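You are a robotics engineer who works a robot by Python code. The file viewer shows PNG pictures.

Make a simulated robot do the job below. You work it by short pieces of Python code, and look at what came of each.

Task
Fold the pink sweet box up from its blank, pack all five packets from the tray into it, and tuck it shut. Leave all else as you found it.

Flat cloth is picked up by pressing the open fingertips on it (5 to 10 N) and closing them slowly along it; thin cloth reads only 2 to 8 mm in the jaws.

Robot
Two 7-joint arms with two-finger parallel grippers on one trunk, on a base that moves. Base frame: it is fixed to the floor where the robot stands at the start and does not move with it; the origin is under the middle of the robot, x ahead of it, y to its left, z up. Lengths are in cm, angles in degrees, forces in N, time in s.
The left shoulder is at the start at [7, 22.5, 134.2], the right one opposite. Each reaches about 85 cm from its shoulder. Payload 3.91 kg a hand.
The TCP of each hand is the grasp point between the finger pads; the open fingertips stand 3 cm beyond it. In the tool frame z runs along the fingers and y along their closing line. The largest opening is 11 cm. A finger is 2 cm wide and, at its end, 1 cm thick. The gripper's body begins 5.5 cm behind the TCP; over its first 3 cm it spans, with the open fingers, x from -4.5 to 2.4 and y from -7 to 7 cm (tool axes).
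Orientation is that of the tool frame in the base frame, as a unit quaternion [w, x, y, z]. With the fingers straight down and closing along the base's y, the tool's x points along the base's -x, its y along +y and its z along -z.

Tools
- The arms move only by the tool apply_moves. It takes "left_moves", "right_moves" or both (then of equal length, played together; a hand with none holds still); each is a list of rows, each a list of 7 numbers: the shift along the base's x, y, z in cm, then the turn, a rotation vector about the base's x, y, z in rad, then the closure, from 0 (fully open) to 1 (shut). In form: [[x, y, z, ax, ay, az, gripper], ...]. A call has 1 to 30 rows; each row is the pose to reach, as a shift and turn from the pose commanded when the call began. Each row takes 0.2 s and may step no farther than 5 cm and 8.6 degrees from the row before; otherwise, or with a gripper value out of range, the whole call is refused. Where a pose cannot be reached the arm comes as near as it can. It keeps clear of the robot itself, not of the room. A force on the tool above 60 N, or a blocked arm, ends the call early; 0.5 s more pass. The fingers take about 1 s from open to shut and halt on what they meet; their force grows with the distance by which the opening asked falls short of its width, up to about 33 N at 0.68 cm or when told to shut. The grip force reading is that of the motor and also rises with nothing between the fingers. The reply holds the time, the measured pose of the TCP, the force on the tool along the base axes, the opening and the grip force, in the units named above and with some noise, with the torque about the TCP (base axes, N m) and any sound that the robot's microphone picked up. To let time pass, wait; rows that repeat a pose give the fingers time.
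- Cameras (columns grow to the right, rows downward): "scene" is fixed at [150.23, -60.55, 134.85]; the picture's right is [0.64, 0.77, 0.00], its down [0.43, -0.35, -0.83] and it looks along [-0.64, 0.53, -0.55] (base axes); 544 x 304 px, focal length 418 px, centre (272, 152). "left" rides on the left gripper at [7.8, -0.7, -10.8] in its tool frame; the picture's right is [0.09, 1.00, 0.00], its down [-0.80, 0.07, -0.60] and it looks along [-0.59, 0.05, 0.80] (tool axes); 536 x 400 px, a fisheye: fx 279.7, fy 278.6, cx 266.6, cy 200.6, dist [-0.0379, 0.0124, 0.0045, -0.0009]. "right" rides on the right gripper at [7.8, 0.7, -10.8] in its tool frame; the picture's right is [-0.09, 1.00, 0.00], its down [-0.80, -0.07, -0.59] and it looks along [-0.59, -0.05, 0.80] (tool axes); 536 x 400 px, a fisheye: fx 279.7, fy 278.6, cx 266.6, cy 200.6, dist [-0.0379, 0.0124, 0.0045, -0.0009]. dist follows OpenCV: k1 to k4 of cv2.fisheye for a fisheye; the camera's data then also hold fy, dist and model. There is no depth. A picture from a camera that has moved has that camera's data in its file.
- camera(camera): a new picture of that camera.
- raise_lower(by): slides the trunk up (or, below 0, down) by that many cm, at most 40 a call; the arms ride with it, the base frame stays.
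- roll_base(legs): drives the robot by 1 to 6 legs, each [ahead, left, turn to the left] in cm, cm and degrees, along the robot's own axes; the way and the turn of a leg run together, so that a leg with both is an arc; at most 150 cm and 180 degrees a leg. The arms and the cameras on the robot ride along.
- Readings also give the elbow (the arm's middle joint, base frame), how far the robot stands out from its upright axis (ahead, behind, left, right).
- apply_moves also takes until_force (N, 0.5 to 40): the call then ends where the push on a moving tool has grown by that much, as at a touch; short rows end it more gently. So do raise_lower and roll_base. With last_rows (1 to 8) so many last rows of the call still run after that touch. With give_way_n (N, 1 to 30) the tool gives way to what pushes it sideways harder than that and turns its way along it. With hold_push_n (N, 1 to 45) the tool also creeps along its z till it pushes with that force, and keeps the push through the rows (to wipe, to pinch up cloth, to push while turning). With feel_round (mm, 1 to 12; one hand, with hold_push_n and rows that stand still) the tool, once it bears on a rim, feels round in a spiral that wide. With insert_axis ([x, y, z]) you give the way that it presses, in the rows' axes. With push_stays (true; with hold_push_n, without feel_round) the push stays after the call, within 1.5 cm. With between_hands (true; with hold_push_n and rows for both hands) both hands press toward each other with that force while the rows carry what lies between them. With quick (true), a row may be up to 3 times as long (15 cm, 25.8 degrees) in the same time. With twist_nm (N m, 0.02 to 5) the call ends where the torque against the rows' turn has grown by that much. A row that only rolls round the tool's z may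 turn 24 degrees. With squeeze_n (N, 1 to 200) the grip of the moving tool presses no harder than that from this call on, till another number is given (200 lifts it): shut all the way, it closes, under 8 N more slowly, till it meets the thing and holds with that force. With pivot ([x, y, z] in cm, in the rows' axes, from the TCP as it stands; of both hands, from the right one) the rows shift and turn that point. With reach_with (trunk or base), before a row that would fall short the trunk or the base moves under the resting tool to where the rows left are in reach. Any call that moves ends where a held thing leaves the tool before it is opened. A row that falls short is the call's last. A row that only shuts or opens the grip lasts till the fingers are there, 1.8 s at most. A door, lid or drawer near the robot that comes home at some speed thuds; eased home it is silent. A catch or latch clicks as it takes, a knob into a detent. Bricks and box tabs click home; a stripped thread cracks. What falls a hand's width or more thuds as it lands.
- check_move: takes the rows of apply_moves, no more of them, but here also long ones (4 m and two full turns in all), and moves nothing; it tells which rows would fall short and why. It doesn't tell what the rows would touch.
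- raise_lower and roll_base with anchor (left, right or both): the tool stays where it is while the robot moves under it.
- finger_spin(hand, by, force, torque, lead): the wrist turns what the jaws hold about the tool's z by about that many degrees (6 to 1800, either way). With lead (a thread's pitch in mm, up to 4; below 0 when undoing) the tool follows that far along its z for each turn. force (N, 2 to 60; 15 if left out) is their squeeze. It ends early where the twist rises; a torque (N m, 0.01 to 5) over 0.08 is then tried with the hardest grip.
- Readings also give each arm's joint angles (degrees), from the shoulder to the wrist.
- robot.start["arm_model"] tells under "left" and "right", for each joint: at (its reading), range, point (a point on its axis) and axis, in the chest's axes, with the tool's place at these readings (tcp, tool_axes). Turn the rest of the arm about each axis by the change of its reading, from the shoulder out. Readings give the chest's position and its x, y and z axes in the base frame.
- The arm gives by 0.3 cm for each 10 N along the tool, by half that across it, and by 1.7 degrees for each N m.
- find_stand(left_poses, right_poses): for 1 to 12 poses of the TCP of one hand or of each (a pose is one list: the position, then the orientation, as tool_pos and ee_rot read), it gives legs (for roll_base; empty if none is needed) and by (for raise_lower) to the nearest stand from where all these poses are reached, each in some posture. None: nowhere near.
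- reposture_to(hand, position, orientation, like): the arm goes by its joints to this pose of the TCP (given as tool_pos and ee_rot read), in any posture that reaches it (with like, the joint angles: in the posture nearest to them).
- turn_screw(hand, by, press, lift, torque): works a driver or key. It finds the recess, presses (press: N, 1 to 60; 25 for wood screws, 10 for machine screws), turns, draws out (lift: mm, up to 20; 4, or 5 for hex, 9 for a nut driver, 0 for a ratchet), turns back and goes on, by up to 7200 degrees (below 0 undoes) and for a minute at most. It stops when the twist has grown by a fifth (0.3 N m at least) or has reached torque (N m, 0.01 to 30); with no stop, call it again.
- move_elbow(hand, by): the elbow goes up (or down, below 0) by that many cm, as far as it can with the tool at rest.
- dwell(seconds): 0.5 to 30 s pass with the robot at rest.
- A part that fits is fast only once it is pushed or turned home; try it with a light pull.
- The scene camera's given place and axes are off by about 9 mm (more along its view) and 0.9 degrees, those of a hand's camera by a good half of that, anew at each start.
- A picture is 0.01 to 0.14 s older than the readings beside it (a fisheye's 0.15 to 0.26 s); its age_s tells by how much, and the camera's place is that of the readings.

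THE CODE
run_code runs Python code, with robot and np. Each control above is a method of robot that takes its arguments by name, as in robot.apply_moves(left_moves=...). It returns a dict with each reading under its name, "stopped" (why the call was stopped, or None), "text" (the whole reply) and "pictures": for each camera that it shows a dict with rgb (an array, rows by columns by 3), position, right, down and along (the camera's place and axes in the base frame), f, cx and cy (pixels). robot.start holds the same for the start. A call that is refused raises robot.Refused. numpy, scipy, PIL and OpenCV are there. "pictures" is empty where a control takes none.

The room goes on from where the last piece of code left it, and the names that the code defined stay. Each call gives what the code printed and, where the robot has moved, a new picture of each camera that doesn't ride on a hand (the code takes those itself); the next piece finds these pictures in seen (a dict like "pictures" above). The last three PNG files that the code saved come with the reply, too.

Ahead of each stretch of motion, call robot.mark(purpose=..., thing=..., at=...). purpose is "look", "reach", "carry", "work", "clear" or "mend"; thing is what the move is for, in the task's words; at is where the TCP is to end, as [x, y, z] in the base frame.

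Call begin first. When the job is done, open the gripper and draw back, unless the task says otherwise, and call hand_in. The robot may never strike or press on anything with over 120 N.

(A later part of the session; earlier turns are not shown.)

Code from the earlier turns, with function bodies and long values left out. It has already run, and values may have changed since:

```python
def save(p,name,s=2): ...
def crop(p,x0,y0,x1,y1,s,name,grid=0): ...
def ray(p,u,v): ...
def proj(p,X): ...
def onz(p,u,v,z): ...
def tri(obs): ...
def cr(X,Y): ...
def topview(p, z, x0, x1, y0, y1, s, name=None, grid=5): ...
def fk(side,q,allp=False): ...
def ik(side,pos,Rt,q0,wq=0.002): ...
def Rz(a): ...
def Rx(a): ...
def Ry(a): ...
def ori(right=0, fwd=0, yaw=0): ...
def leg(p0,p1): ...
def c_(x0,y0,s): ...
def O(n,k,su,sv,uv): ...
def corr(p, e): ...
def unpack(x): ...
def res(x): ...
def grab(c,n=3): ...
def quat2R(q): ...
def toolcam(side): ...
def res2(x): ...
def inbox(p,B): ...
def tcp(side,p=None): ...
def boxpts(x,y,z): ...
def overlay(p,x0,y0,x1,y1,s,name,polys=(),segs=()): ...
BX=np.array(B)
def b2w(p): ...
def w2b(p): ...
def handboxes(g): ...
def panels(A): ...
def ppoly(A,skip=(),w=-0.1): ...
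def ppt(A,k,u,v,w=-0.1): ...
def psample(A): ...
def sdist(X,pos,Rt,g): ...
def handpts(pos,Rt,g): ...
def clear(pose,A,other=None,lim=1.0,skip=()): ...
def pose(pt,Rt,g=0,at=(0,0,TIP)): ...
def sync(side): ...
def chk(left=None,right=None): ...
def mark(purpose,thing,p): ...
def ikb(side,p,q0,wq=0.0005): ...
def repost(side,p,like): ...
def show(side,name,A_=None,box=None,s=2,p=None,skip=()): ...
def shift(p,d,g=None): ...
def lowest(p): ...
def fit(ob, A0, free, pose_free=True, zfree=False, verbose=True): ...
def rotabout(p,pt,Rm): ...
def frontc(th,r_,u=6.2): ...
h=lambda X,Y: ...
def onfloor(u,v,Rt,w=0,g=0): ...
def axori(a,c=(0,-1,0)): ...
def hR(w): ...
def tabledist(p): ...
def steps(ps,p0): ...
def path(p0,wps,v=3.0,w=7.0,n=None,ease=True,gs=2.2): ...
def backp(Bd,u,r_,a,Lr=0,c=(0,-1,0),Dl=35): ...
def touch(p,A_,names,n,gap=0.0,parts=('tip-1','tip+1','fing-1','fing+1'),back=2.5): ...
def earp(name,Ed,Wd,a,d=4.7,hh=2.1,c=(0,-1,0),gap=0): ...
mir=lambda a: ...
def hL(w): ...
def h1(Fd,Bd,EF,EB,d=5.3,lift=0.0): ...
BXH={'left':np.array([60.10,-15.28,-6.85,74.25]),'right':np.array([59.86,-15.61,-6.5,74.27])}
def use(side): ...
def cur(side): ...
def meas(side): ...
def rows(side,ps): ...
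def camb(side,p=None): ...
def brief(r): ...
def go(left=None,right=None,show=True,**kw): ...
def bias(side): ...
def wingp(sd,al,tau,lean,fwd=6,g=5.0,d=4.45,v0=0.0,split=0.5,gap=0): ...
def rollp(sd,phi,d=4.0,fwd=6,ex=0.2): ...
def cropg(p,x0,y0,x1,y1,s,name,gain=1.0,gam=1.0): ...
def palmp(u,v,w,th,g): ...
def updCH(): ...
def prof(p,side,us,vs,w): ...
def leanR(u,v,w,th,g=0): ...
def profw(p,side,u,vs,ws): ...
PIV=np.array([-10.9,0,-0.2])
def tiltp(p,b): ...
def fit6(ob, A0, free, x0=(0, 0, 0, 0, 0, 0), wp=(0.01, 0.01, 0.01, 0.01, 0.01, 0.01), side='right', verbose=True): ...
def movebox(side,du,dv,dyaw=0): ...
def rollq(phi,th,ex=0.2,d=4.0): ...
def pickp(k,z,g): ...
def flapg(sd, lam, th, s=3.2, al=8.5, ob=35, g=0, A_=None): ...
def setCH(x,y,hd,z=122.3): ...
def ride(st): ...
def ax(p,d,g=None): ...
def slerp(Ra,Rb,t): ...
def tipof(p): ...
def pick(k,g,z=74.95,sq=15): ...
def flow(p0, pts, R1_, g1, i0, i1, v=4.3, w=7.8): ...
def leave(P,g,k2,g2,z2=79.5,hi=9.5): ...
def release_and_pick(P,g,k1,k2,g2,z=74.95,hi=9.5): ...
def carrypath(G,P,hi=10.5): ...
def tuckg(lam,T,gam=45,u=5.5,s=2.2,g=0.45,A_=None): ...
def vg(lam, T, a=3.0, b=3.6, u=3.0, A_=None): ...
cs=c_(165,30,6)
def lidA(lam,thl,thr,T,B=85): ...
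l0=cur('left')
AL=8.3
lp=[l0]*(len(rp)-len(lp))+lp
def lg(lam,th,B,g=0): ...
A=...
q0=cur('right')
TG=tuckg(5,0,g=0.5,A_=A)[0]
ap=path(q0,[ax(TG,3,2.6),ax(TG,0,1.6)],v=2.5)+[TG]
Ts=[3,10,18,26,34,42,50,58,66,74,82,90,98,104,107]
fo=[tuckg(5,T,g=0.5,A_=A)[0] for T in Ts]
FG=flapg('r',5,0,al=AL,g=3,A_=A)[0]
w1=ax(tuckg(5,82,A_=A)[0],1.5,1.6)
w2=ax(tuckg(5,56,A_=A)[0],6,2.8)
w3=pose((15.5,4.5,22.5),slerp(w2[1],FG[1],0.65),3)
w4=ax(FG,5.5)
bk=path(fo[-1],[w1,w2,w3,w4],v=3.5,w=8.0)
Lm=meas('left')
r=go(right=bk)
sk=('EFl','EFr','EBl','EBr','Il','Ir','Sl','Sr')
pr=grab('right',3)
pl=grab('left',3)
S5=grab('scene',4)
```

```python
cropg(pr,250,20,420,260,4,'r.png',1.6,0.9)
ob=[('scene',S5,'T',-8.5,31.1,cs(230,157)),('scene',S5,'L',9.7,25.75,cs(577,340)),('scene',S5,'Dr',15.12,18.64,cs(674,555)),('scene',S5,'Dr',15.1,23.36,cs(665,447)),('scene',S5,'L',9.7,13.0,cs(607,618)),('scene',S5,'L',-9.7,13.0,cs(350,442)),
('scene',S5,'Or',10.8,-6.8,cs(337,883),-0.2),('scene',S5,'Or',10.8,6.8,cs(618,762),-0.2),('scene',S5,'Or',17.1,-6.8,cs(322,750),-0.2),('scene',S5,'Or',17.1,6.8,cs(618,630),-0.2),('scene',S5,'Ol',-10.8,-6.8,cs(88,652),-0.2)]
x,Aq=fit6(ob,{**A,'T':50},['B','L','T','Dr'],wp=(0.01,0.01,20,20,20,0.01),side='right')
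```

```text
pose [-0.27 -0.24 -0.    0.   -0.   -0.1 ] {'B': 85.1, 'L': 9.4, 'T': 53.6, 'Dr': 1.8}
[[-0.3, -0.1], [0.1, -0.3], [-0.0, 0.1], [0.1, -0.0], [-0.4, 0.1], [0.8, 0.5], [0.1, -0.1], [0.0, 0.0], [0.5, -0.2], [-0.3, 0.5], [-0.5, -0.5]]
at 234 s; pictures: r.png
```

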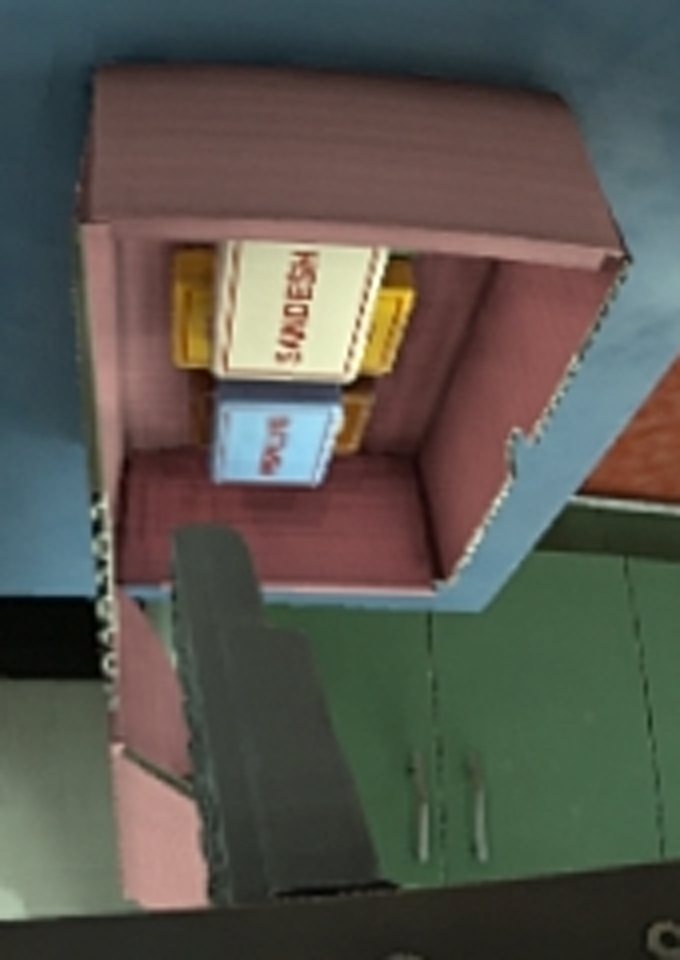

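```python
cr=c_(250,20,4)
ob=[('right',pr,'Or',10.8,6.8,cr(97,68),-0.2),('right',pr,'Or',10.8,-6.8,cr(565,95),-0.2),('right',pr,'Or',17.1,6.8,cr(80,218),-0.2),('right',pr,'Or',17.1,-6.8,cr(622,250),-0.2),
('right',pr,'base',-10.05,-6.58,cr(418,462)),('right',pr,'base',-10.05,6.58,cr(125,452)),('right',pr,'Dr',15.1,23.36,cr(99,495),-0.1),('right',pr,'L',9.7,25.75,cr(116,745),-0.1),('right',pr,'F',-10.5,-12.95,cr(440,588),-0.1)]
x,Aq=fit6(ob,{**A,'T':53},['B','F','L','Dr'],wp=(0.01,0.01,20,20,20,0.01),side='right')
print(PIV+Rz(x[5])@(-PIV)+x[:3])
```

```text
pose [-0.33 -0.39  0.05  0.   -0.01 -0.26] {'B': 92.0, 'F': 89.6, 'L': 0.1, 'Dr': -0.8}
[[-0.5, -0.1], [-0.4, 0.6], [2.5, 0.2], [-1.0, 0.2], [1.6, -1.0], [-0.2, -0.5], [-0.0, -0.1], [-0.0, -2.9], [-0.0, 0.3]]
[-0.33 -0.44  0.05]
at 234 s; pictures: none, as the robot has not moved
```

```python
x,Aq=fit6(ob,{**A,'T':53,'B':86},['L','Dr'],wp=(0.01,0.01,20,20,20,0.01),side='right')
c=PIV+Rz(x[5])@(-PIV)+x[:3]; print(c)
use('right'); print(BX, BXH['left'])
print('flap grip point',PIV+Rz(x[5])@((panels(Aq)['Dr'][0]@np.array([12.9,12.95+AL,-0.1,1]))[:3]-PIV)+x[:3], tipof(FG))
print(meas('left')[0]-lg(5,40.5,85)[0])
```

```text
pose [-0.36 -0.27  0.05  0.01 -0.02 -0.56] {'L': 8.9, 'Dr': 0.2}
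[[-0.5, -0.1], [-0.5, 1.1], [2.5, 0.2], [-1.2, 0.7], [0.9, -0.8], [-0.9, -0.5], [-0.0, -0.6], [-0.1, -3.4], [2.1, 0.5]]
[-0.36 -0.38  0.05]
[ 71.21 -12.4   -2.4   74.27] [ 71.2  -12.6   -3.4   74.25]
flap grip point [12.6   5.89 14.48] [12.9   6.5  14.41]
[-0.28 -0.14  0.19]
at 234 s; pictures: none, as the robot has not moved
```

```python
movebox('right',-0.32,-0.4,-0.55); A['T']=53.5
def rg(lam,th,B=85,g=0): return flapg('r',lam,th,al=AL,g=g,A_={**A,'B':B})[0]
use('right'); q0=cur('right'); FG=rg(5,0,g=1.8)
ap=path(q0,[ax(FG,2.5,2.6),FG],v=2.2)
fr=np.array([0.03,0.1,0.185,0.27,0.355,0.44,0.525,0.61,0.695,0.78,0.86,0.93,0.98,1.0])
lam_=5+5*fr**2
rs=[rg(l,93*f) for l,f in zip(lam_,fr)]; ls=[lg(l,40.5+52.5*np.clip((f-0.15)/0.85,0,1),85) for l,f in zip(lam_,fr)]
tl=[15,22,29,35,39]
rs2=[rg(l,93,85+0.04*(l-10)) for l in tl]; ls2=[lg(l,93,85+0.04*(l-10)) for l in tl]
for p in ap: print(tipof(p),clear(p,A,lim=0.8))
for l,f,p,q in list(zip(lam_,fr,rs,ls))[6:]: print('%.0f'%(93*f),clear(shift(p,(0,0,0),0.24),lidA(l,93*f,93*f,53.5),q,lim=1.6,skip=('Dr',)),clear(shift(q,(0,0,0),0.24),lidA(l,93*f,93*f,53.5),lim=1.6,skip=('Dl',)))
print(steps(rs+rs2,FG)); chk(left=[ls[0]]*len(ap)+ls+ls2+[lg(45,93,86.5)],right=ap+rs+rs2+[rg(45,93,86.5)])
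```

```text
[15.79  6.52 18.3 ] []
[14.54  6.33 16.72] []
[13.35  6.4  15.08] []
[12.9   6.5  14.41] ['Dr/tip+1 0.7']
49 [] []
57 [] []
65 [] []
73 [] []
80 [] ['T/motor 1.5']
86 ['T/motor 1.4'] ['T/motor 1.3']
91 ['T/body 1.2'] ['T/body 1.2']
93 ['T/body 1.0'] ['T/body 1.0']
(np.float64(1.4528289913577137), np.float64(7.929777658057728))
every row is in reach
at 234 s; pictures: scene
```

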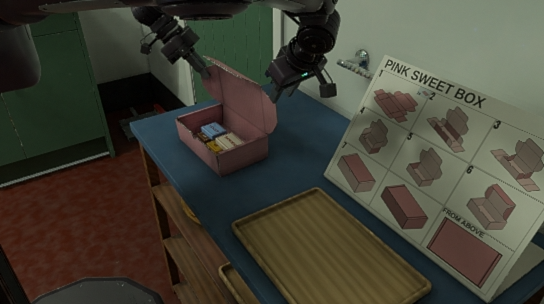

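```python
use('right'); mark('reach','right side flap of the lid of the pink sweet box',FG)
r=go(right=ap+[rg(5,0)],squeeze_n=20)
if not r['stopped'] and 0.1<r['right_finger_gap']<0.45:
    use('right'); mark('work','side flaps of the lid of the pink sweet box: fold them in',rs[-1])
    r=go(left=ls,right=rs)
    A=lidA(10,93,93,53.5)
    pr=grab('right',3); show('right','r.png',A,p=pr,skip=sk)
    pl=grab('left',3); show('left','l.png',A,p=pl,skip=sk)
```

```text
right off [-0.22  0.07  0.01] 0.1 deg
t=236.2 stopped=None
 left tip [-12.44   4.33  14.4 ] F [-0.54  0.67  2.8 ] T [0.06 0.   0.03] gap 0.24 grip 20.3 q [ 66  64 -85 116 -39 -19  81]
 right tip [12.61  6.59 14.28] F [0.69 0.14 0.1 ] T [ 0.01 -0.11  0.02] gap 0.25 grip 18.1 q [  93   42 -113   84  -42   28   44]
 | right joints allow a turn about the tool's z of: [140.0, -230.0]
  left off [-0.23 -0.16  0.08] 0.5 deg
  right off [ 0.08 -0.04  0.05] 0.5 deg
t=239.4 stopped=None
 left tip [-9.87  2.56 13.92] F [-0.46  1.07  4.7 ] T [ 0.2  -0.1  -0.03] gap 0.24 grip 19.9 q [ 43  36 -62 116 -79 -78 151]
 right tip [ 9.48  2.77 13.76] F [2.37 0.62 0.  ] T [ 0.07 -0.14 -0.03] gap 0.25 grip 17.3 q [ 72  38 -95 116 -57 -62 148]
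 | left joints allow a turn about the tool's z of: [360.0, -210.0]
 | right joints allow a turn about the tool's z of: [210.0, -360.0]
at 239 s; pictures: scene, r.png, l.png
```

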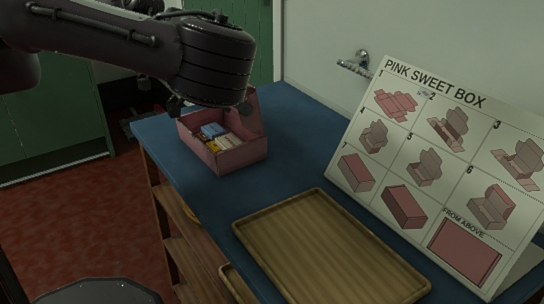

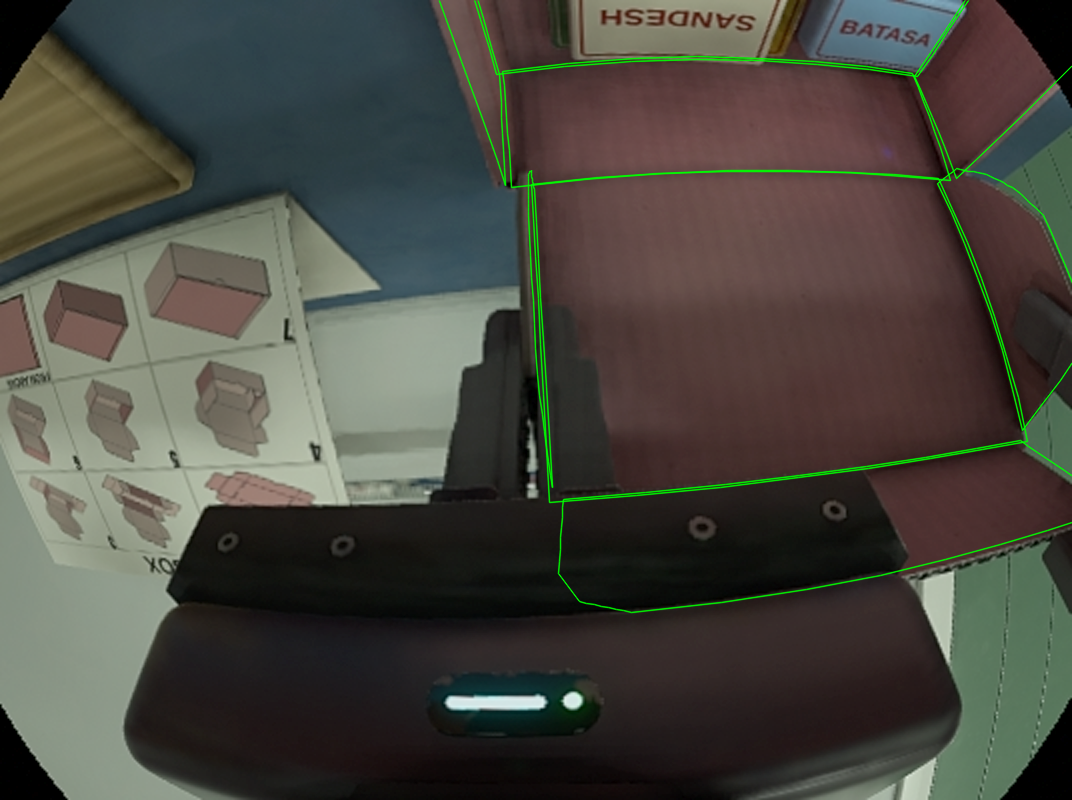

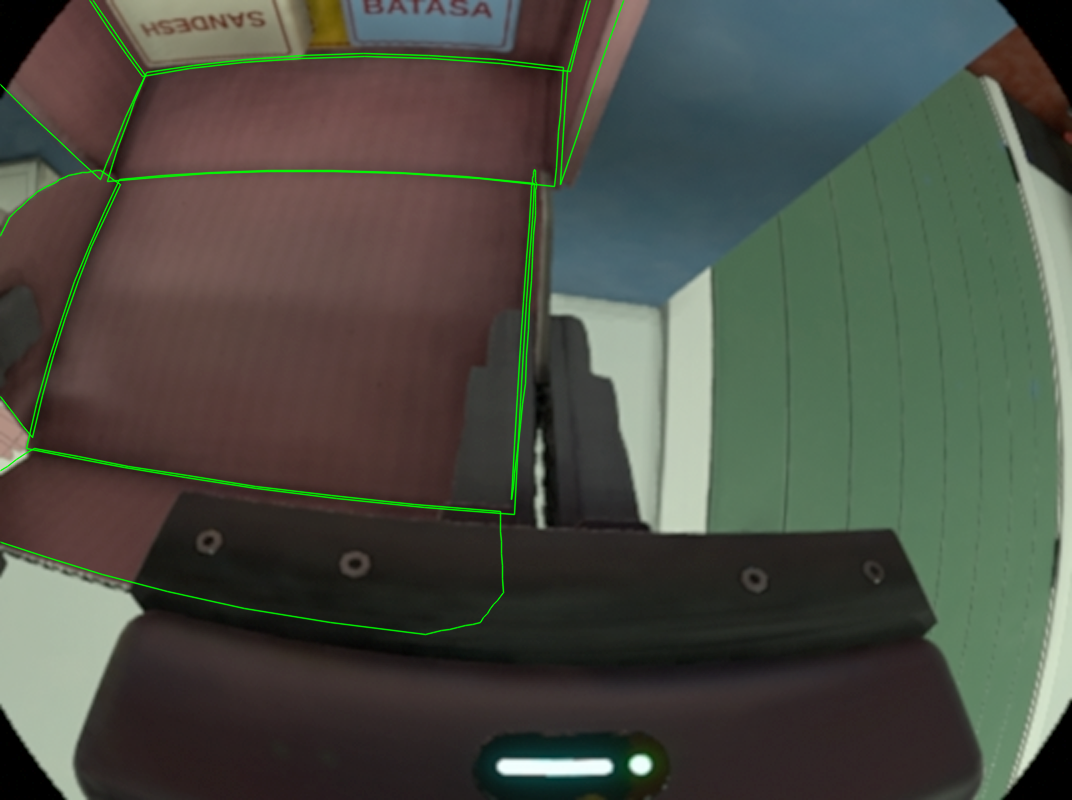

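```python
tl=[13,19,25,31,37,42,46,48]
rs2=[rg(l,93,85+0.04*(l-10)) for l in tl]; ls2=[lg(l,93,85+0.04*(l-10)) for l in tl]
t=robot.check_move(left_moves=rows('left',ls2),right_moves=rows('right',rs2))['text']; print(t)
if 'every row' in t:
    use('right'); mark('work','lid of the pink sweet box: tip it forward with its flaps inside',rs2[-1])
    r=go(left=ls2,right=rs2); updCH()
    A=lidA(48,92,92,53.5,86.5)
    pr=grab('right',3); show('right','r.png',A,p=pr,skip=sk)
    pl=grab('left',3); show('left','l.png',A,p=pl,skip=sk)
    S6=grab('scene',4); cropg(S6,140,30,305,185,5,'s.png',1.5,0.9)
```

```text
every row is in reach
  left off [-0.16 -0.32  0.13] 0.4 deg
  right off [ 0.06 -0.16  0.14] 0.5 deg
t=244.0 stopped=None
 left tip [-9.72 -1.44  9.48] F [-1.88 -0.41 -0.2 ] T [ 0.14 -0.06 -0.03] gap 0.24 grip 20.2 q [  75   13 -141  106  -29 -111  174]
 right tip [ 9.52 -1.36  9.36] F [2.56 0.93 6.  ] T [ 0.08 -0.07 -0.12] gap 0.25 grip 18.5 q [ 14  31 -86  99  75 -18  26]
 | left joints allow a turn about the tool's z of: [130.0, 0.0]
 | right joints allow a turn about the tool's z of: [180.0, -200.0]
at 244 s; pictures: scene, r.png, l.png, s.png
```

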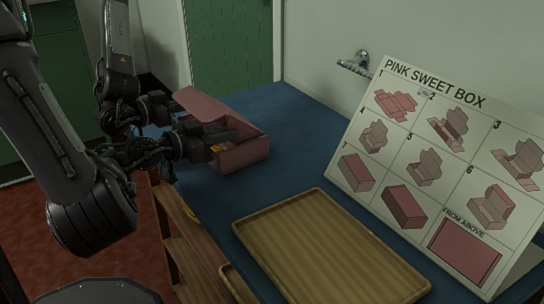

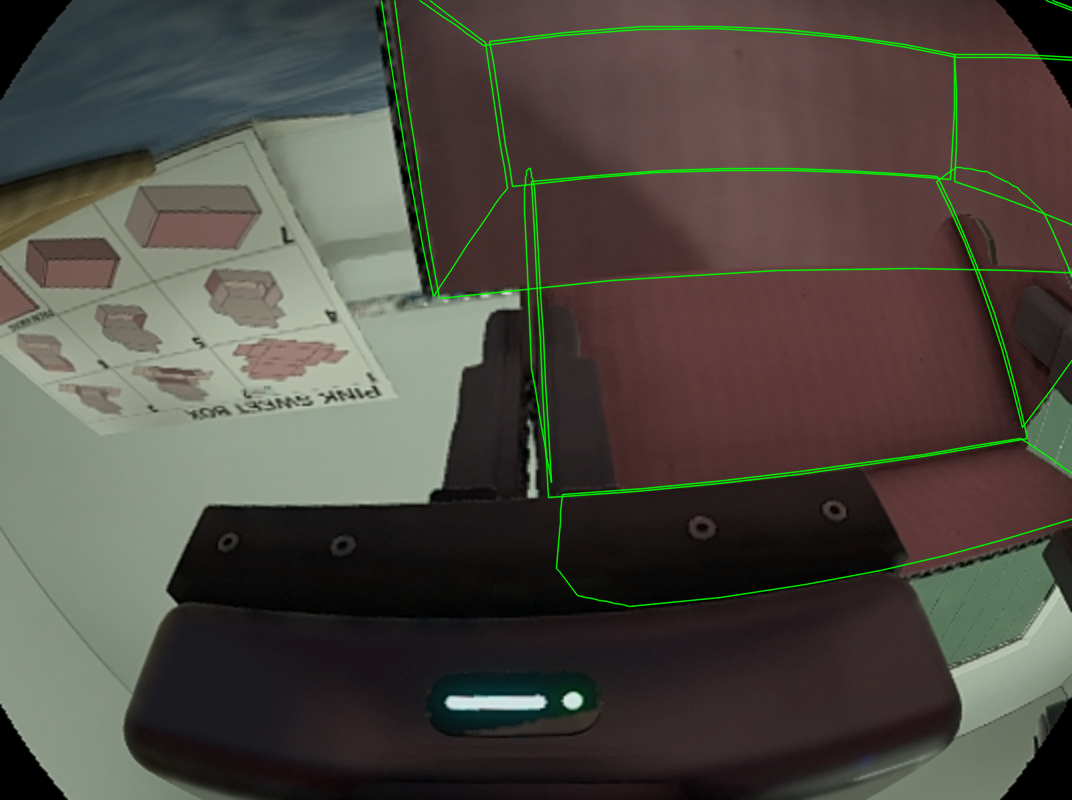

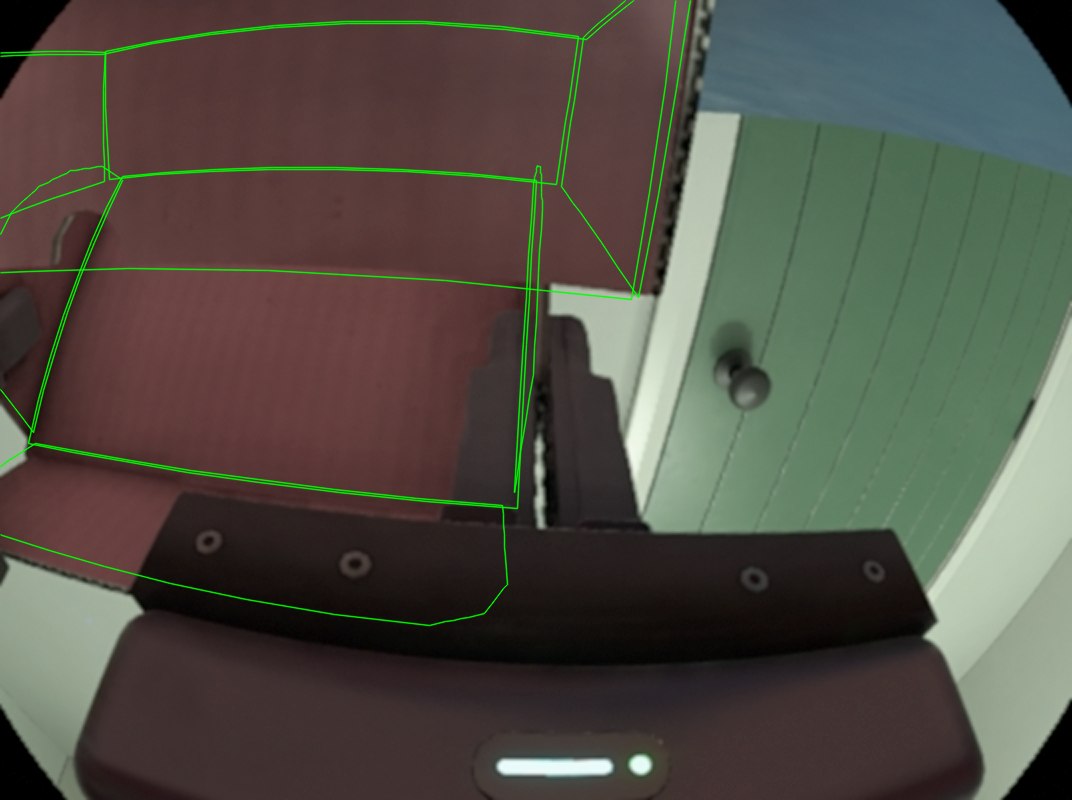

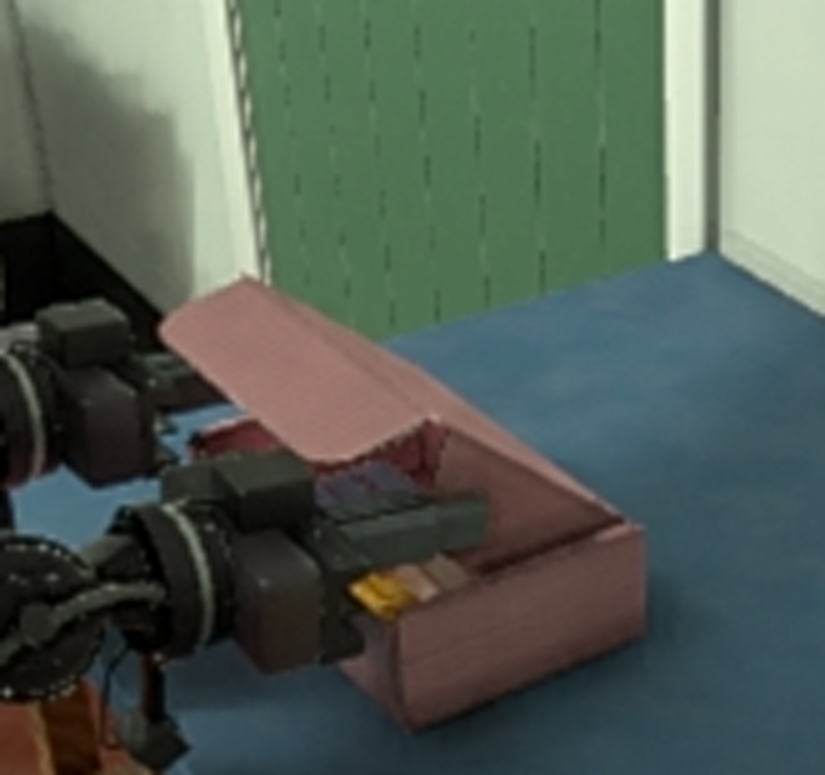

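```python
def vgp(lam,T,a=3.0,b=3.6,u=3.0,B=86.5):
    p,Aq=vg(lam,T,a,b,u,A_={**A,'B':B}); Aq.update({'Dl':88,'Dr':88}); return p,Aq
use('right'); q0=cur('right'); q0=(q0[0],q0[1],0)
V0=vgp(48,72)[0]; HV=shift(touch(V0,A,['T','L'],(0,0,1),gap=0.35),(0,0,0)); print(tipof(V0),tipof(HV),HV[2])
o1=shift(q0,(0.15,0,0),1.4); o2=ax(o1,3.6); 
o3=pose(tipof(o2)+[4.2,-0.5,1.0],slerp(q0[1],HV[1],0.12),1.6); o4=pose((14.5,-5.5,16.0),slerp(q0[1],HV[1],0.45),3); o5=pose((9,-3.8,19),slerp(q0[1],HV[1],0.8),5); o6=shift(HV,(0.7,0,2))
rp=path(o1,[o2,o3,o4,o5,o6,HV],v=2.8,w=8)
Lm=meas('left'); use('right')
for p in rp: print(tipof(p),'%.1f'%p[2],clear(p,A,Lm,lim=1.0))
print(len(rp)); chk(right=[o1]+rp)
chk(right=[o1,o2,o3,o4,o5,o6,HV]+[vgp(*a)[0] for a in[(48,72),(50,90),(60,98),(71,98)]])
use('left'); l0=cur('left'); l0=(l0[0],l0[1],0)
k1=shift(l0,(-0.1,0,0),1.4); k2=ax(k1,3.6); k3=pose(tipof(k2)+[-4.5,0,0.8],ori(0,78),1.6); k4=pose((-20,-5,14),ori(0,60),2)
lp=path(k1,[k2,k3,k4],v=2.8,w=7)
for p in lp: print(tipof(p),clear(p,A,lim=1.0))
chk(left=[k1]+lp)
```

```text
[ 3.   -2.89 12.9 ] [ 3.   -2.89 14.41] 5.468453285904615
Traceback (most recent call last):
  File "code141", line 9, in <module>
    for p in rp: print(tipof(p),'%.1f'%p[2],clear(p,A,Lm,lim=1.0))
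                                            ~~~~~^^^^^^^^^^^^^^^^
  File "code15", line 64, in clear
    for k,X in psample(A).items():
               ~~~~~~~^^^
  File "code15", line 42, in psample
    for k,(M,P_) in panels(A).items():
                    ~~~~~~^^^
  File "code15", line 23, in panels
    add('base',np.eye(4),[(-HU,-HV),(HU,-HV),(HU,HV),(-HU,HV)])
                               ^^^
TypeError: bad operand type for unary -: 'tuple'
at 244 s; pictures: none, as the robot has not moved
```

```python
HOV=HV; HV=6.68
use('right')
for p in rp: print(tipof(p),'%.1f'%p[2],clear(p,A,Lm,lim=1.0))
print(len(rp)); chk(right=[o1]+rp)
chk(right=[o1,o2,o3,o4,o5,o6,HOV]+[vgp(*a)[0] for a in[(48,72),(50,90),(60,98),(71,98)]])
use('left'); l0=cur('left'); l0=(l0[0],l0[1],0)
k1=shift(l0,(-0.1,0,0),1.4); k2=ax(k1,3.6); k3=pose(tipof(k2)+[-4.5,0,0.8],ori(0,78),1.6); k4=pose((-20,-5,14),ori(0,60),2)
lp=path(k1,[k2,k3,k4],v=2.8,w=7)
for p in lp: print(tipof(p),clear(p,A,lim=1.0))
chk(left=[k1]+lp)
```

```text
[ 9.63 -2.34  9.4 ] 1.4 ['Dr/tip+1 0.5', 'table 0.8']
[ 9.72 -4.9   9.88] 1.4 ['Dr/tip+1 0.8']
[12.18 -5.19 10.32] 1.5 []
[13.81 -5.32 10.84] 1.6 []
[14.1  -5.39 11.73] 1.8 []
[14.31 -5.44 12.83] 2.1 []
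[14.44 -5.47 14.  ] 2.4 []
[14.5  -5.49 15.12] 2.7 []
[14.5  -5.5  16.03] 3.0 []
[14.13 -5.38 16.81] 3.4 []
[13.29 -5.1  17.58] 3.8 []
[12.14 -4.72 18.26] 4.2 []
[10.81 -4.3  18.77] 4.6 []
[ 9.43 -3.91 19.01] 4.9 []
[ 8.08 -3.6  18.83] 5.1 []
[ 6.64 -3.3  18.33] 5.3 []
[ 4.93 -3.   17.45] 5.4 []
[ 3.28 -2.89 15.47] 5.5 []
[ 3.   -2.89 14.41] 5.5 ['T/tip+1 0.4']
19
every row is in reach
every row is in reach
[-9.58 -2.2   9.4 ] ['Dl/tip-1 0.6']
[-9.53 -4.58  9.66] ['Dl/tip-1 0.7']
[-11.53  -4.81  10.16] ['Dl/tip-1 0.7']
[-13.82  -4.82  10.53] []
[-15.98  -4.83  11.3 ] []
[-17.91  -4.88  12.38] []
[-19.46  -4.96  13.53] []
[-20.  -5.  14.] []
left hand would fall short: row 5, 6, 7, 8, 9 (row 5: joint 3, 7 at its end (1 is at the shoulder); short by 0.7 cm and 1.0 degrees; another posture of the arm reaches the last pose; with reach_with the robot looks for a place from which the rows are in reach)
at 244 s; pictures: scene
```

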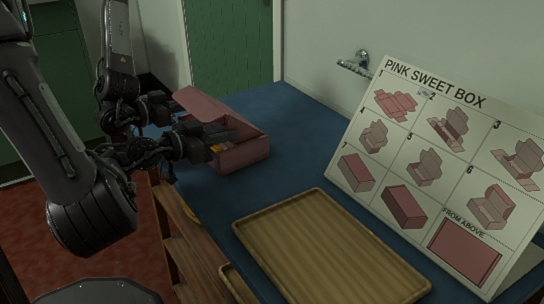

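```python
use('left')
k2=ax(k1,4.1)
for ya,yb,le in[(-8,-35,-15),(-12,-50,-25),(-5,-25,-25)]:
    k3=pose(tipof(k2)+[-4.2,0.3,1.0],ori(le*0.3,78,ya),1.6); k4=pose((-20,-2,14),ori(le,55,yb),2)
    lp=path(k1,[k2,k3,k4],v=2.6,w=7.5)
    print(ya,len(lp),[c for p in lp for c in clear(p,{**A,'Dl':87},lim=0.8)]); chk(left=[k1]+lp)
```

```text
-8 10 ['Dl/tip+1 0.1', 'Dl/tip+1 0.3']
left hand would fall short: row 5, 6, 7, 8, 9, 10, 11 (row 5: joint 3, 6, 7 at its end (1 is at the shoulder); short by 0.6 cm and 1.0 degrees; another posture of the arm reaches the last pose; with reach_with the robot looks for a place from which the rows are in reach)
-12 11 ['Dl/tip+1 0.1', 'Dl/tip+1 0.5']
left hand would fall short: row 5, 6, 7, 8, 9, 10, 11, 12 (row 5: joint 3, 6, 7 at its end (1 is at the shoulder); short by 1.0 cm and 3.0 degrees; another posture of the arm reaches the last pose; with reach_with the robot looks for a place from which the rows are in reach)
-5 9 ['Dl/tip+1 0.1', 'Dl/tip+1 0.5']
left hand would fall short: row 5, 6, 7, 8, 9, 10 (row 5: joint 3, 6, 7 at its end (1 is at the shoulder); short by 2.5 cm and 7.0 degrees; another posture of the arm reaches the last pose; with reach_with the robot looks for a place from which the rows are in reach)
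at 244 s; pictures: scene
```

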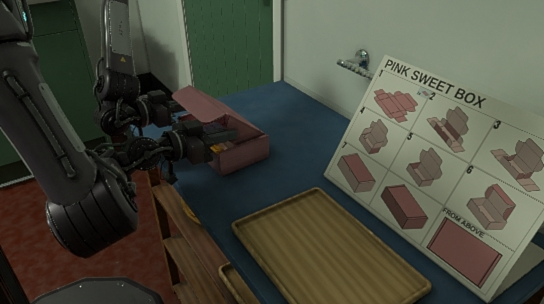

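```python
use('left'); k2=ax(k1,4.0)
for rz,fw,ya,dv in[(12,78,0,1.0),(12,70,0,1.5),(20,70,0,1.5),(12,70,15,1.5),(0,65,15,1.5),(12,70,-15,1.5)]:
    k3=pose(tipof(k2)+[-4.2,0.3,0.6],Rz(rz*0.6)@ori(0,80,ya*0.3),1.6); k4=pose((-19,-5+dv*2,12),Rz(rz)@ori(0,fw-10,ya),2)
    lp=path(k1,[k2,k3,k4],v=2.6,w=7.5)
    print(rz,fw,ya,len(lp),[c for p in lp for c in clear(p,{**A,'Dl':87},lim=0.8)]); chk(left=[k1]+lp)
```

```text
12 78 0 7 ['Dl/tip+1 0.1', 'Dl/tip+1 0.4', 'Dl/tip-1 0.8']
every row is in reach
12 70 0 8 ['Dl/tip+1 0.1', 'Dl/tip+1 0.2', 'Dl/tip-1 0.8']
every row is in reach
20 70 0 8 ['Dl/tip+1 0.1', 'Dl/tip+1 0.2', 'Dl/tip-1 0.7']
left hand would fall short: row 4, 5 (row 4: joint 3, 6 at its end (1 is at the shoulder); short by 0.7 cm and 2.0 degrees; another posture of the arm reaches the last pose; with reach_with the robot looks for a place from which the rows are in reach)
12 70 15 8 ['Dl/tip+1 0.1', 'Dl/tip+1 0.4', 'Dl/tip-1 0.8']
every row is in reach
0 65 15 9 ['Dl/tip+1 0.1', 'Dl/tip+1 0.3']
left hand would fall short: row 5, 6, 7, 8, 9, 10 (row 5: joint 3, 6, 7 at its end (1 is at the shoulder); short by 1.3 cm and 1.0 degrees; another posture of the arm reaches the last pose; with reach_with the robot looks for a place from which the rows are in reach)
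12 70 -15 8 ['Dl/tip+1 0.1', 'Dl/tip+1 0.3', 'Dl/tip-1 0.8']
every row is in reach
at 244 s; pictures: scene
```

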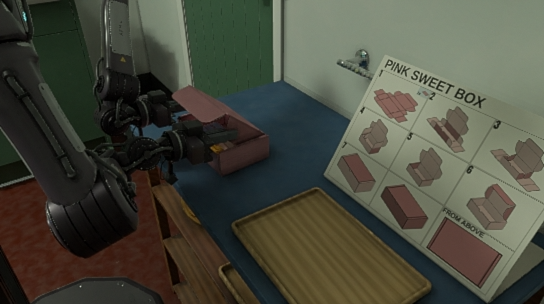

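```python
use('left'); k3=pose(tipof(k2)+[-4.2,0.3,0.6],Rz(7.2)@ori(0,80),1.6); k4=pose((-19,-3,12),Rz(12)@ori(0,68),2); lp=path(k1,[k2,k3,k4],v=2.6,w=7.5)
use('right'); o2=ax(o1,4.1); o3=pose(tipof(o2)+[4.2,-0.3,1.0],slerp(q0[1],HOV[1],0.12),1.6)
rp=path(o1,[o2,o3,o4,o5,o6,HOV],v=2.8,w=8)
t=robot.check_move(right_moves=rows('right',[o1]+rp))['text']; print(t)
if 'every row' in t:
    mark('clear','right side flap of the lid',o2)
    r=go(right=[o1,o1],show=False); print(r['stopped'],r['right_finger_gap'])
    if not r['stopped'] and r['right_finger_gap']>1.1:
        use('right'); mark('reach','tuck flap and lid of the pink sweet box',HOV)
        r=go(right=rp); updCH()
        A.update({'Dr':87})
        pr=grab('right',3); show('right','r.png',A,p=pr,skip=sk)
        S6=grab('scene',4); cropg(S6,140,30,305,185,5,'s.png',1.5,0.9)
```

```text
every row is in reach
None 1.45
  right off [-0.13 -0.21  0.09] 0.3 deg
t=249.7 stopped=None
 left tip [-9.74 -1.36  9.35] F [0.97 0.46 2.4 ] T [ 0.11  0.06 -0.07] gap 0.24 grip 21.1 q [  76   12 -143  106  -27 -111  172]
 right tip [ 2.91 -2.91 14.51] F [-0.8  -0.04 -1.1 ] T [ 0.03 -0.01  0.  ] gap 5.43 grip 0.0 q [  94   14 -104   90  -78    6   71]
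 | right joints allow a turn about the tool's z of: [100.0, -270.0]
at 250 s; pictures: scene, r.png, s.png
```

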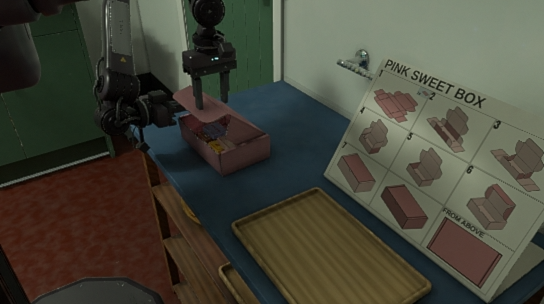

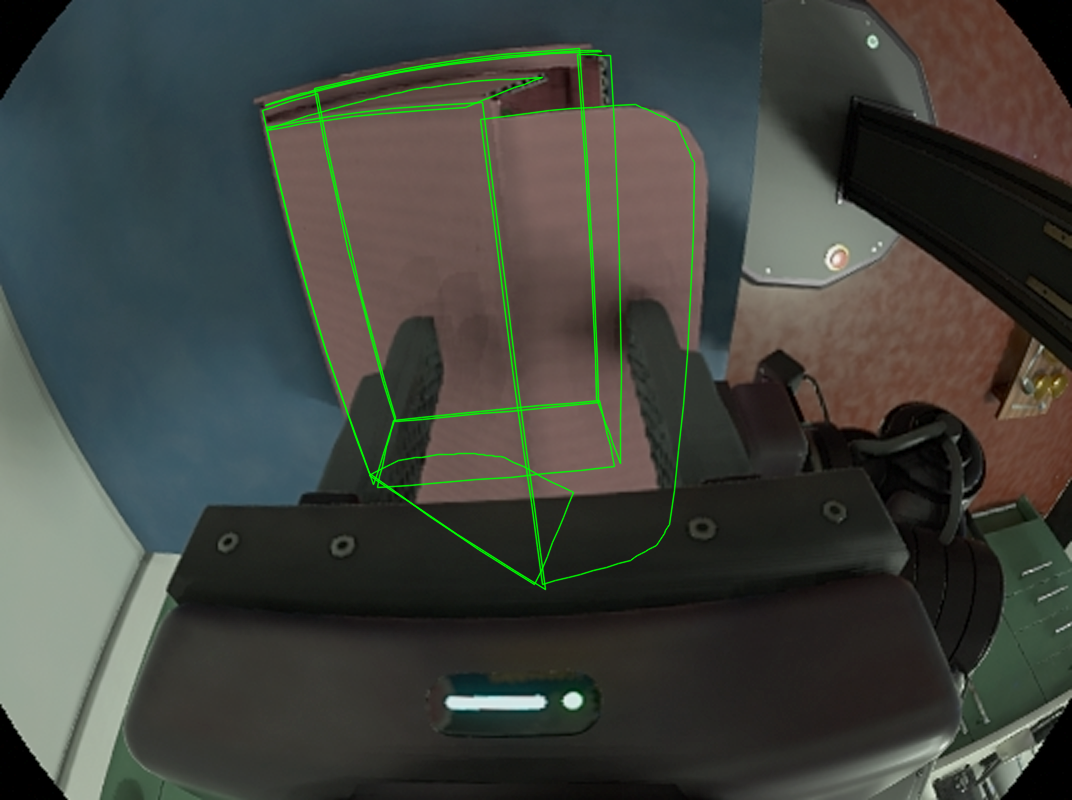

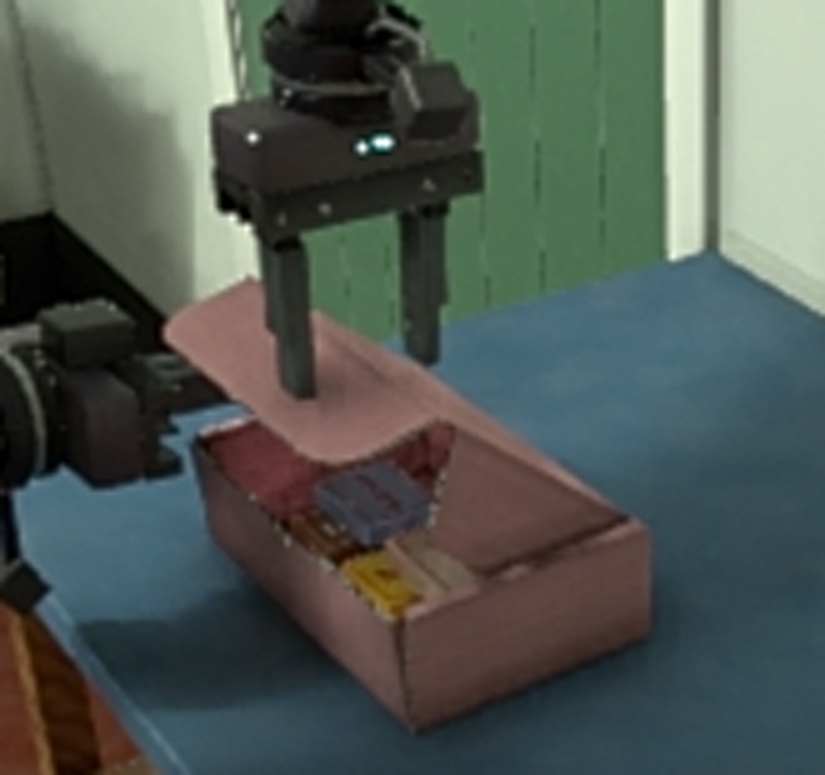

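```python
use('left'); mark('clear','left side flap of the lid',k4)
r=go(left=[k1,k1],show=False); print(r['stopped'],r['left_finger_gap'])
if not r['stopped'] and r['left_finger_gap']>1.1:
    r=go(left=lp); updCH()
A.update({'Dl':87})
pr=grab('right',4); cropg(pr,100,0,400,260,3,'r.png',1.6,0.9)
pl=grab('left',3); cropg(pl,0,0,536,400,2,'l.png',1.3,0.9)
S6=grab('scene',4); cropg(S6,140,60,305,185,6,'s.png',1.5,0.9)
```

```text
None 1.44
  left off [-0.24 -0.05  0.22] 0.2 deg
t=253.2 stopped=None
 left tip [-19.37  -3.15  12.29] F [0.15 0.81 0.2 ] T [-0.01 -0.    0.  ] gap 2.04 grip 0.1 q [  87   34 -144  126  -13 -101  154]
 right tip [ 2.68 -2.92 14.47] F [-0.31  0.18  0.8 ] T [ 0.   -0.01  0.03] gap 5.42 grip 0.1 q [  95   14 -105   90  -77    7   71]
 | left joints allow a turn about the tool's z of: [130.0, -20.0]
at 253 s; pictures: scene, r.png, l.png, s.png
```

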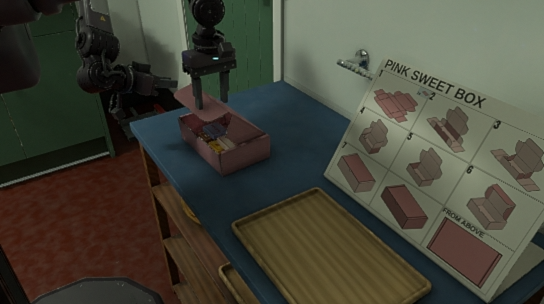

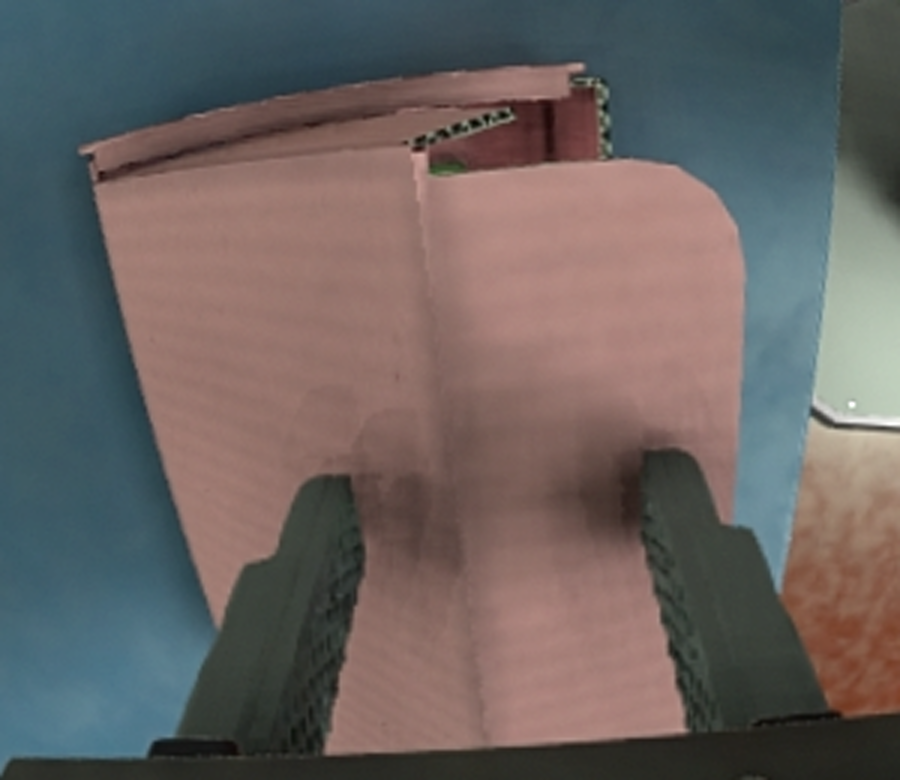

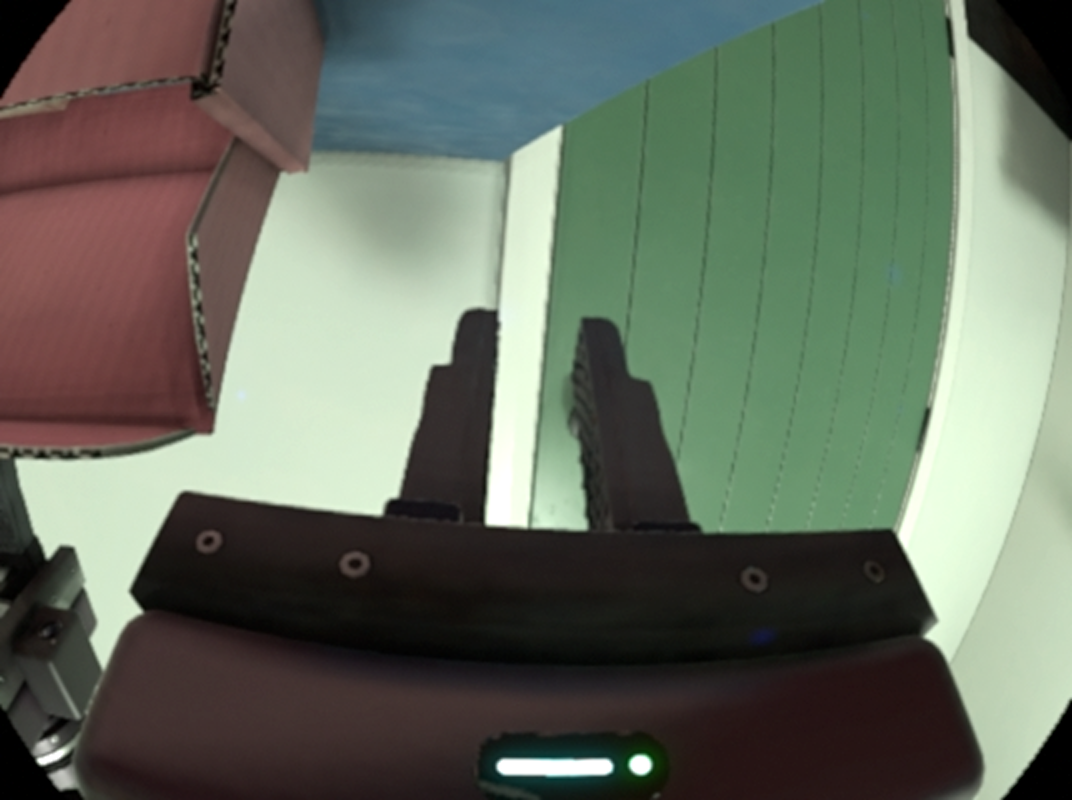

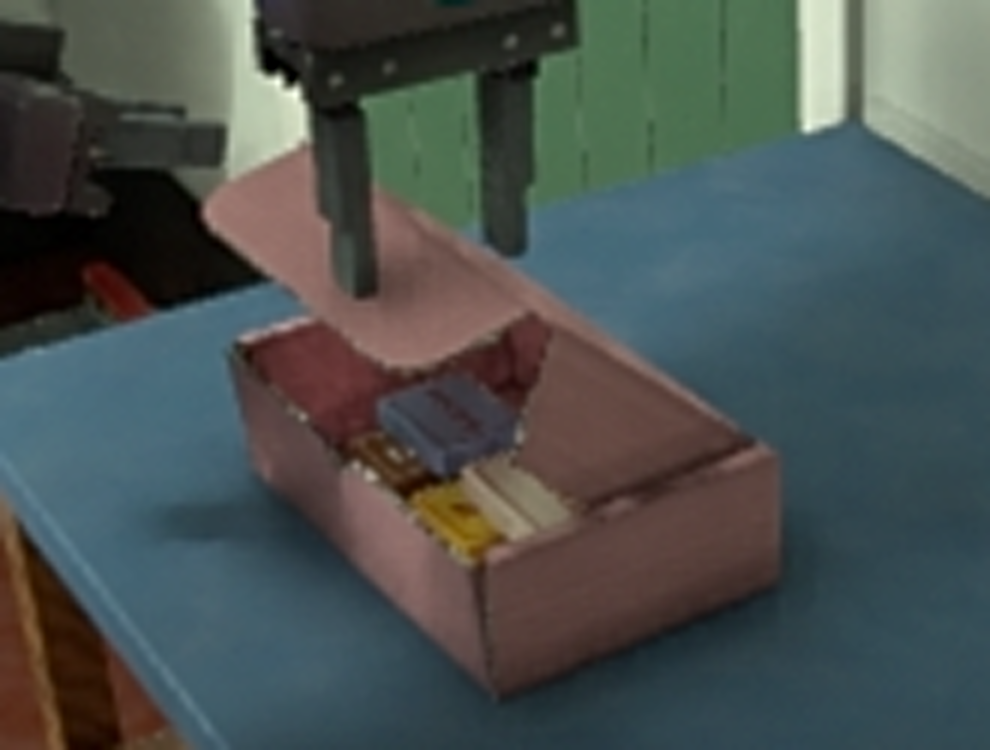

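```python
cr=c_(100,0,3); cs=c_(140,60,6)
ob=[('right',pr,'Or',17.1,6.8,cr(80,152),-0.2),('right',pr,'Or',17.1,-6.8,cr(583,65),-0.2),('right',pr,'F',10.5,-12.95,cr(603,80),-0.1),('right',pr,'L',9.7,12.95,cr(95,185),-0.2),('right',pr,'L',9.7,25.75,cr(422,148),-0.1),('right',pr,'Dr',15.1,23.36,cr(513,115),-0.1),('right',pr,'T',9.26,29.8,cr(640,160),-0.2),('right',pr,'T',6.5,31.55,cr(745,275),-0.2)]
obl=[('left',pl,'Ol',-17.1,-6.8,h(214,92),-0.2),('left',pl,'Ol',-17.1,6.8,h(308,171),-0.2),('left',pl,'Ol',-10.8,6.8,h(325,40),-0.2),('left',pl,'L',-9.7,25.75,h(212,433),-0.2),('left',pl,'Dl',-15.1,23.36,h(192,235),-0.1),('left',pl,'F',-10.5,-12.95,h(196,80),-0.1)]
obs=[('scene',S6,'Or',10.8,-6.8,cs(497,700),-0.2),('scene',S6,'Or',10.8,6.8,cs(780,580),-0.2),('scene',S6,'Or',17.1,-6.8,cs(487,562),-0.2),('scene',S6,'Or',17.1,6.8,cs(778,452),-0.2),('scene',S6,'L',9.7,25.75,cs(540,315),-0.2),('scene',S6,'Ol',-10.8,-6.8,cs(250,465),-0.2)]
x,Aq=fit6(ob+obs,A,['B','F','L','T','Dr'],wp=(0.01,0.01,20,20,20,0.01),side='right'); print(PIV+Rz(x[5])@(-PIV)+x[:3])
x2,Aq2=fit6(ob+obs+obl,A,['B','F','L','T','Dr','Dl'],wp=(0.01,0.01,20,20,20,0.01),side='right'); print(PIV+Rz(x2[5])@(-PIV)+x2[:3])
```

```text
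pose [ 0.17  0.62 -0.   -0.   -0.   -0.21] {'B': 91.9, 'F': 84.1, 'L': 45.9, 'T': 59.2, 'Dr': 88.9}
[[-0.7, -0.3], [-0.3, 0.3], [-0.0, -0.1], [-0.5, 1.2], [-0.5, -0.3], [1.1, -0.1], [3.9, -3.2], [-3.3, 3.4], [-0.3, 0.0], [-0.5, 0.3], [-0.7, 0.8], [-0.4, 0.1], [-0.1, 1.2], [-0.5, 0.1]]
[ 0.17  0.58 -0.  ]
pose [ 0.17  0.8   0.13 -0.01  0.01 -0.71] {'B': 93.0, 'F': 85.5, 'L': 43.8, 'T': 61.7, 'Dr': 88.3, 'Dl': 86.6}
[[-1.3, -0.8], [0.1, 1.0], [-1.5, 0.7], [0.0, 0.4], [-1.5, 0.8], [2.4, -0.1], [3.5, -1.7], [-4.3, 5.3], [-0.5, -0.5], [-0.4, -0.0], [-0.9, 0.2], [-0.3, -0.2], [-0.1, -0.1], [-0.1, -0.7], [0.5, -3.9], [-0.9, 0.4], [-0.9, 1.6], [-0.9, -0.0], [0.0, -0.5], [-1.5, -0.7]]
[0.17 0.66 0.13]
at 253 s; pictures: none, as the robot has not moved
```

```python
movebox('right',0.17,0.58,-0.2)
A.update({'B':91.5,'F':84.5,'L':46.2,'T':58,'Dr':88,'Dl':87})
def vgp(lam,T,a=3.0,b=3.6,u=3.0,B=91.5):
    p,Aq=vg(lam,T,a,b,u,A_={**A,'B':B}); Aq.update({'Dl':88,'Dr':88}); return p,Aq
use('right'); q0=cur('right'); Lm=meas('left'); use('right')
S_=[(48,72),(49,84),(51,94),(55,100),(60,102)]
wp=[vgp(*a)[0] for a in S_]
vp=path(q0,wp,v=0.9,w=5)
for a in S_+[(64,102),(68,102),(72,102),(74,102)]:
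    p,Aq=vgp(*a); print(a,tipof(p),'gap %.1f lean %.0f'%(p[2],np.degrees(np.arctan2(p[1][1,2],-p[1][2,2]))),clear(p,Aq,Lm,lim=1.5),'tuck tip',(panels(Aq)['T'][0]@np.array([0,31.55,-0.2,1]))[:3])
print(len(vp)); t=robot.check_move(right_moves=rows('right',vp))['text']; print(t)
if 'every row' in t:
    mark('work','tuck flap of the pink sweet box: fold it under and lower the lid',vp[-1])
    r=go(right=vp)
    Aq=vgp(60,102)[1]
    pr=grab('right',4); show('right','r.png',Aq,p=pr,box=(100,0,400,260),s=3,skip=sk)
    pl=grab('left',3); cropg(pl,0,0,200,260,4,'l.png',1.3,0.9)
    S6=grab('scene',4); cropg(S6,140,60,305,185,6,'s.png',1.5,0.9)
```

```text
(48, 72) [ 3.   -3.43 12.91] gap 5.5 lean -2 ['L/tip-1 0.1', 'T/tip+1 0.0'] tuck tip [ 0.   -8.07 11.92]
(49, 84) [ 3.   -3.33 12.43] gap 5.1 lean 6 ['L/tip-1 0.1', 'T/tip+1 0.0'] tuck tip [ 0.   -7.45 10.68]
(51, 94) [ 3.   -3.31 11.87] gap 4.7 lean 13 ['L/tip-1 0.1', 'T/tip+1 0.0'] tuck tip [ 0.   -6.84  9.53]
(55, 100) [ 3.   -3.52 11.08] gap 4.4 lean 21 ['L/tip-1 0.1', 'T/tip+1 0.0'] tuck tip [ 0.   -6.51  8.3 ]
(60, 102) [ 3.   -3.85 10.16] gap 4.3 lean 27 ['L/tip-1 0.1', 'T/tip+1 0.0'] tuck tip [ 0.   -6.46  7.08]
(64, 102) [ 3.   -4.1   9.43] gap 4.3 lean 31 ['L/tip-1 0.1', 'T/tip+1 0.0'] tuck tip [ 0.   -6.49  6.18]
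(68, 102) [ 3.   -4.3   8.68] gap 4.3 lean 35 ['F/tip+1 0.9', 'L/tip-1 0.1', 'T/tip+1 -0.0'] tuck tip [ 0.   -6.46  5.27]
(72, 102) [ 3.   -4.45  7.92] gap 4.3 lean 39 ['F/tip+1 0.2', 'L/tip-1 0.1', 'T/tip+1 -0.0'] tuck tip [ 0.   -6.36  4.37]
(74, 102) [ 3.   -4.51  7.54] gap 4.3 lean 41 ['F/tip+1 -0.1', 'L/tip-1 0.1', 'T/tip+1 -0.0'] tuck tip [ 0.   -6.29  3.92]
9
every row is in reach
  right off [-0.27 -0.06 -0.05] 0.2 deg
t=255.5 stopped=None
 left tip [-19.36  -3.18  12.3 ] F [-0.29 -0.12  0.3 ] T [0.02 0.03 0.  ] gap 2.04 grip 0.0 q [  87   35 -144  127  -13 -101  154]
 right tip [ 2.83 -3.81 10.24] F [-0.2  -1.91  3.4 ] T [0.01 0.01 0.01] gap 4.37 grip 0.1 q [  94   16 -116  111  -64  -32   89]
 | right joints allow a turn about the tool's z of: [100.0, -280.0]
at 256 s; pictures: scene, r.png, l.png, s.png
```

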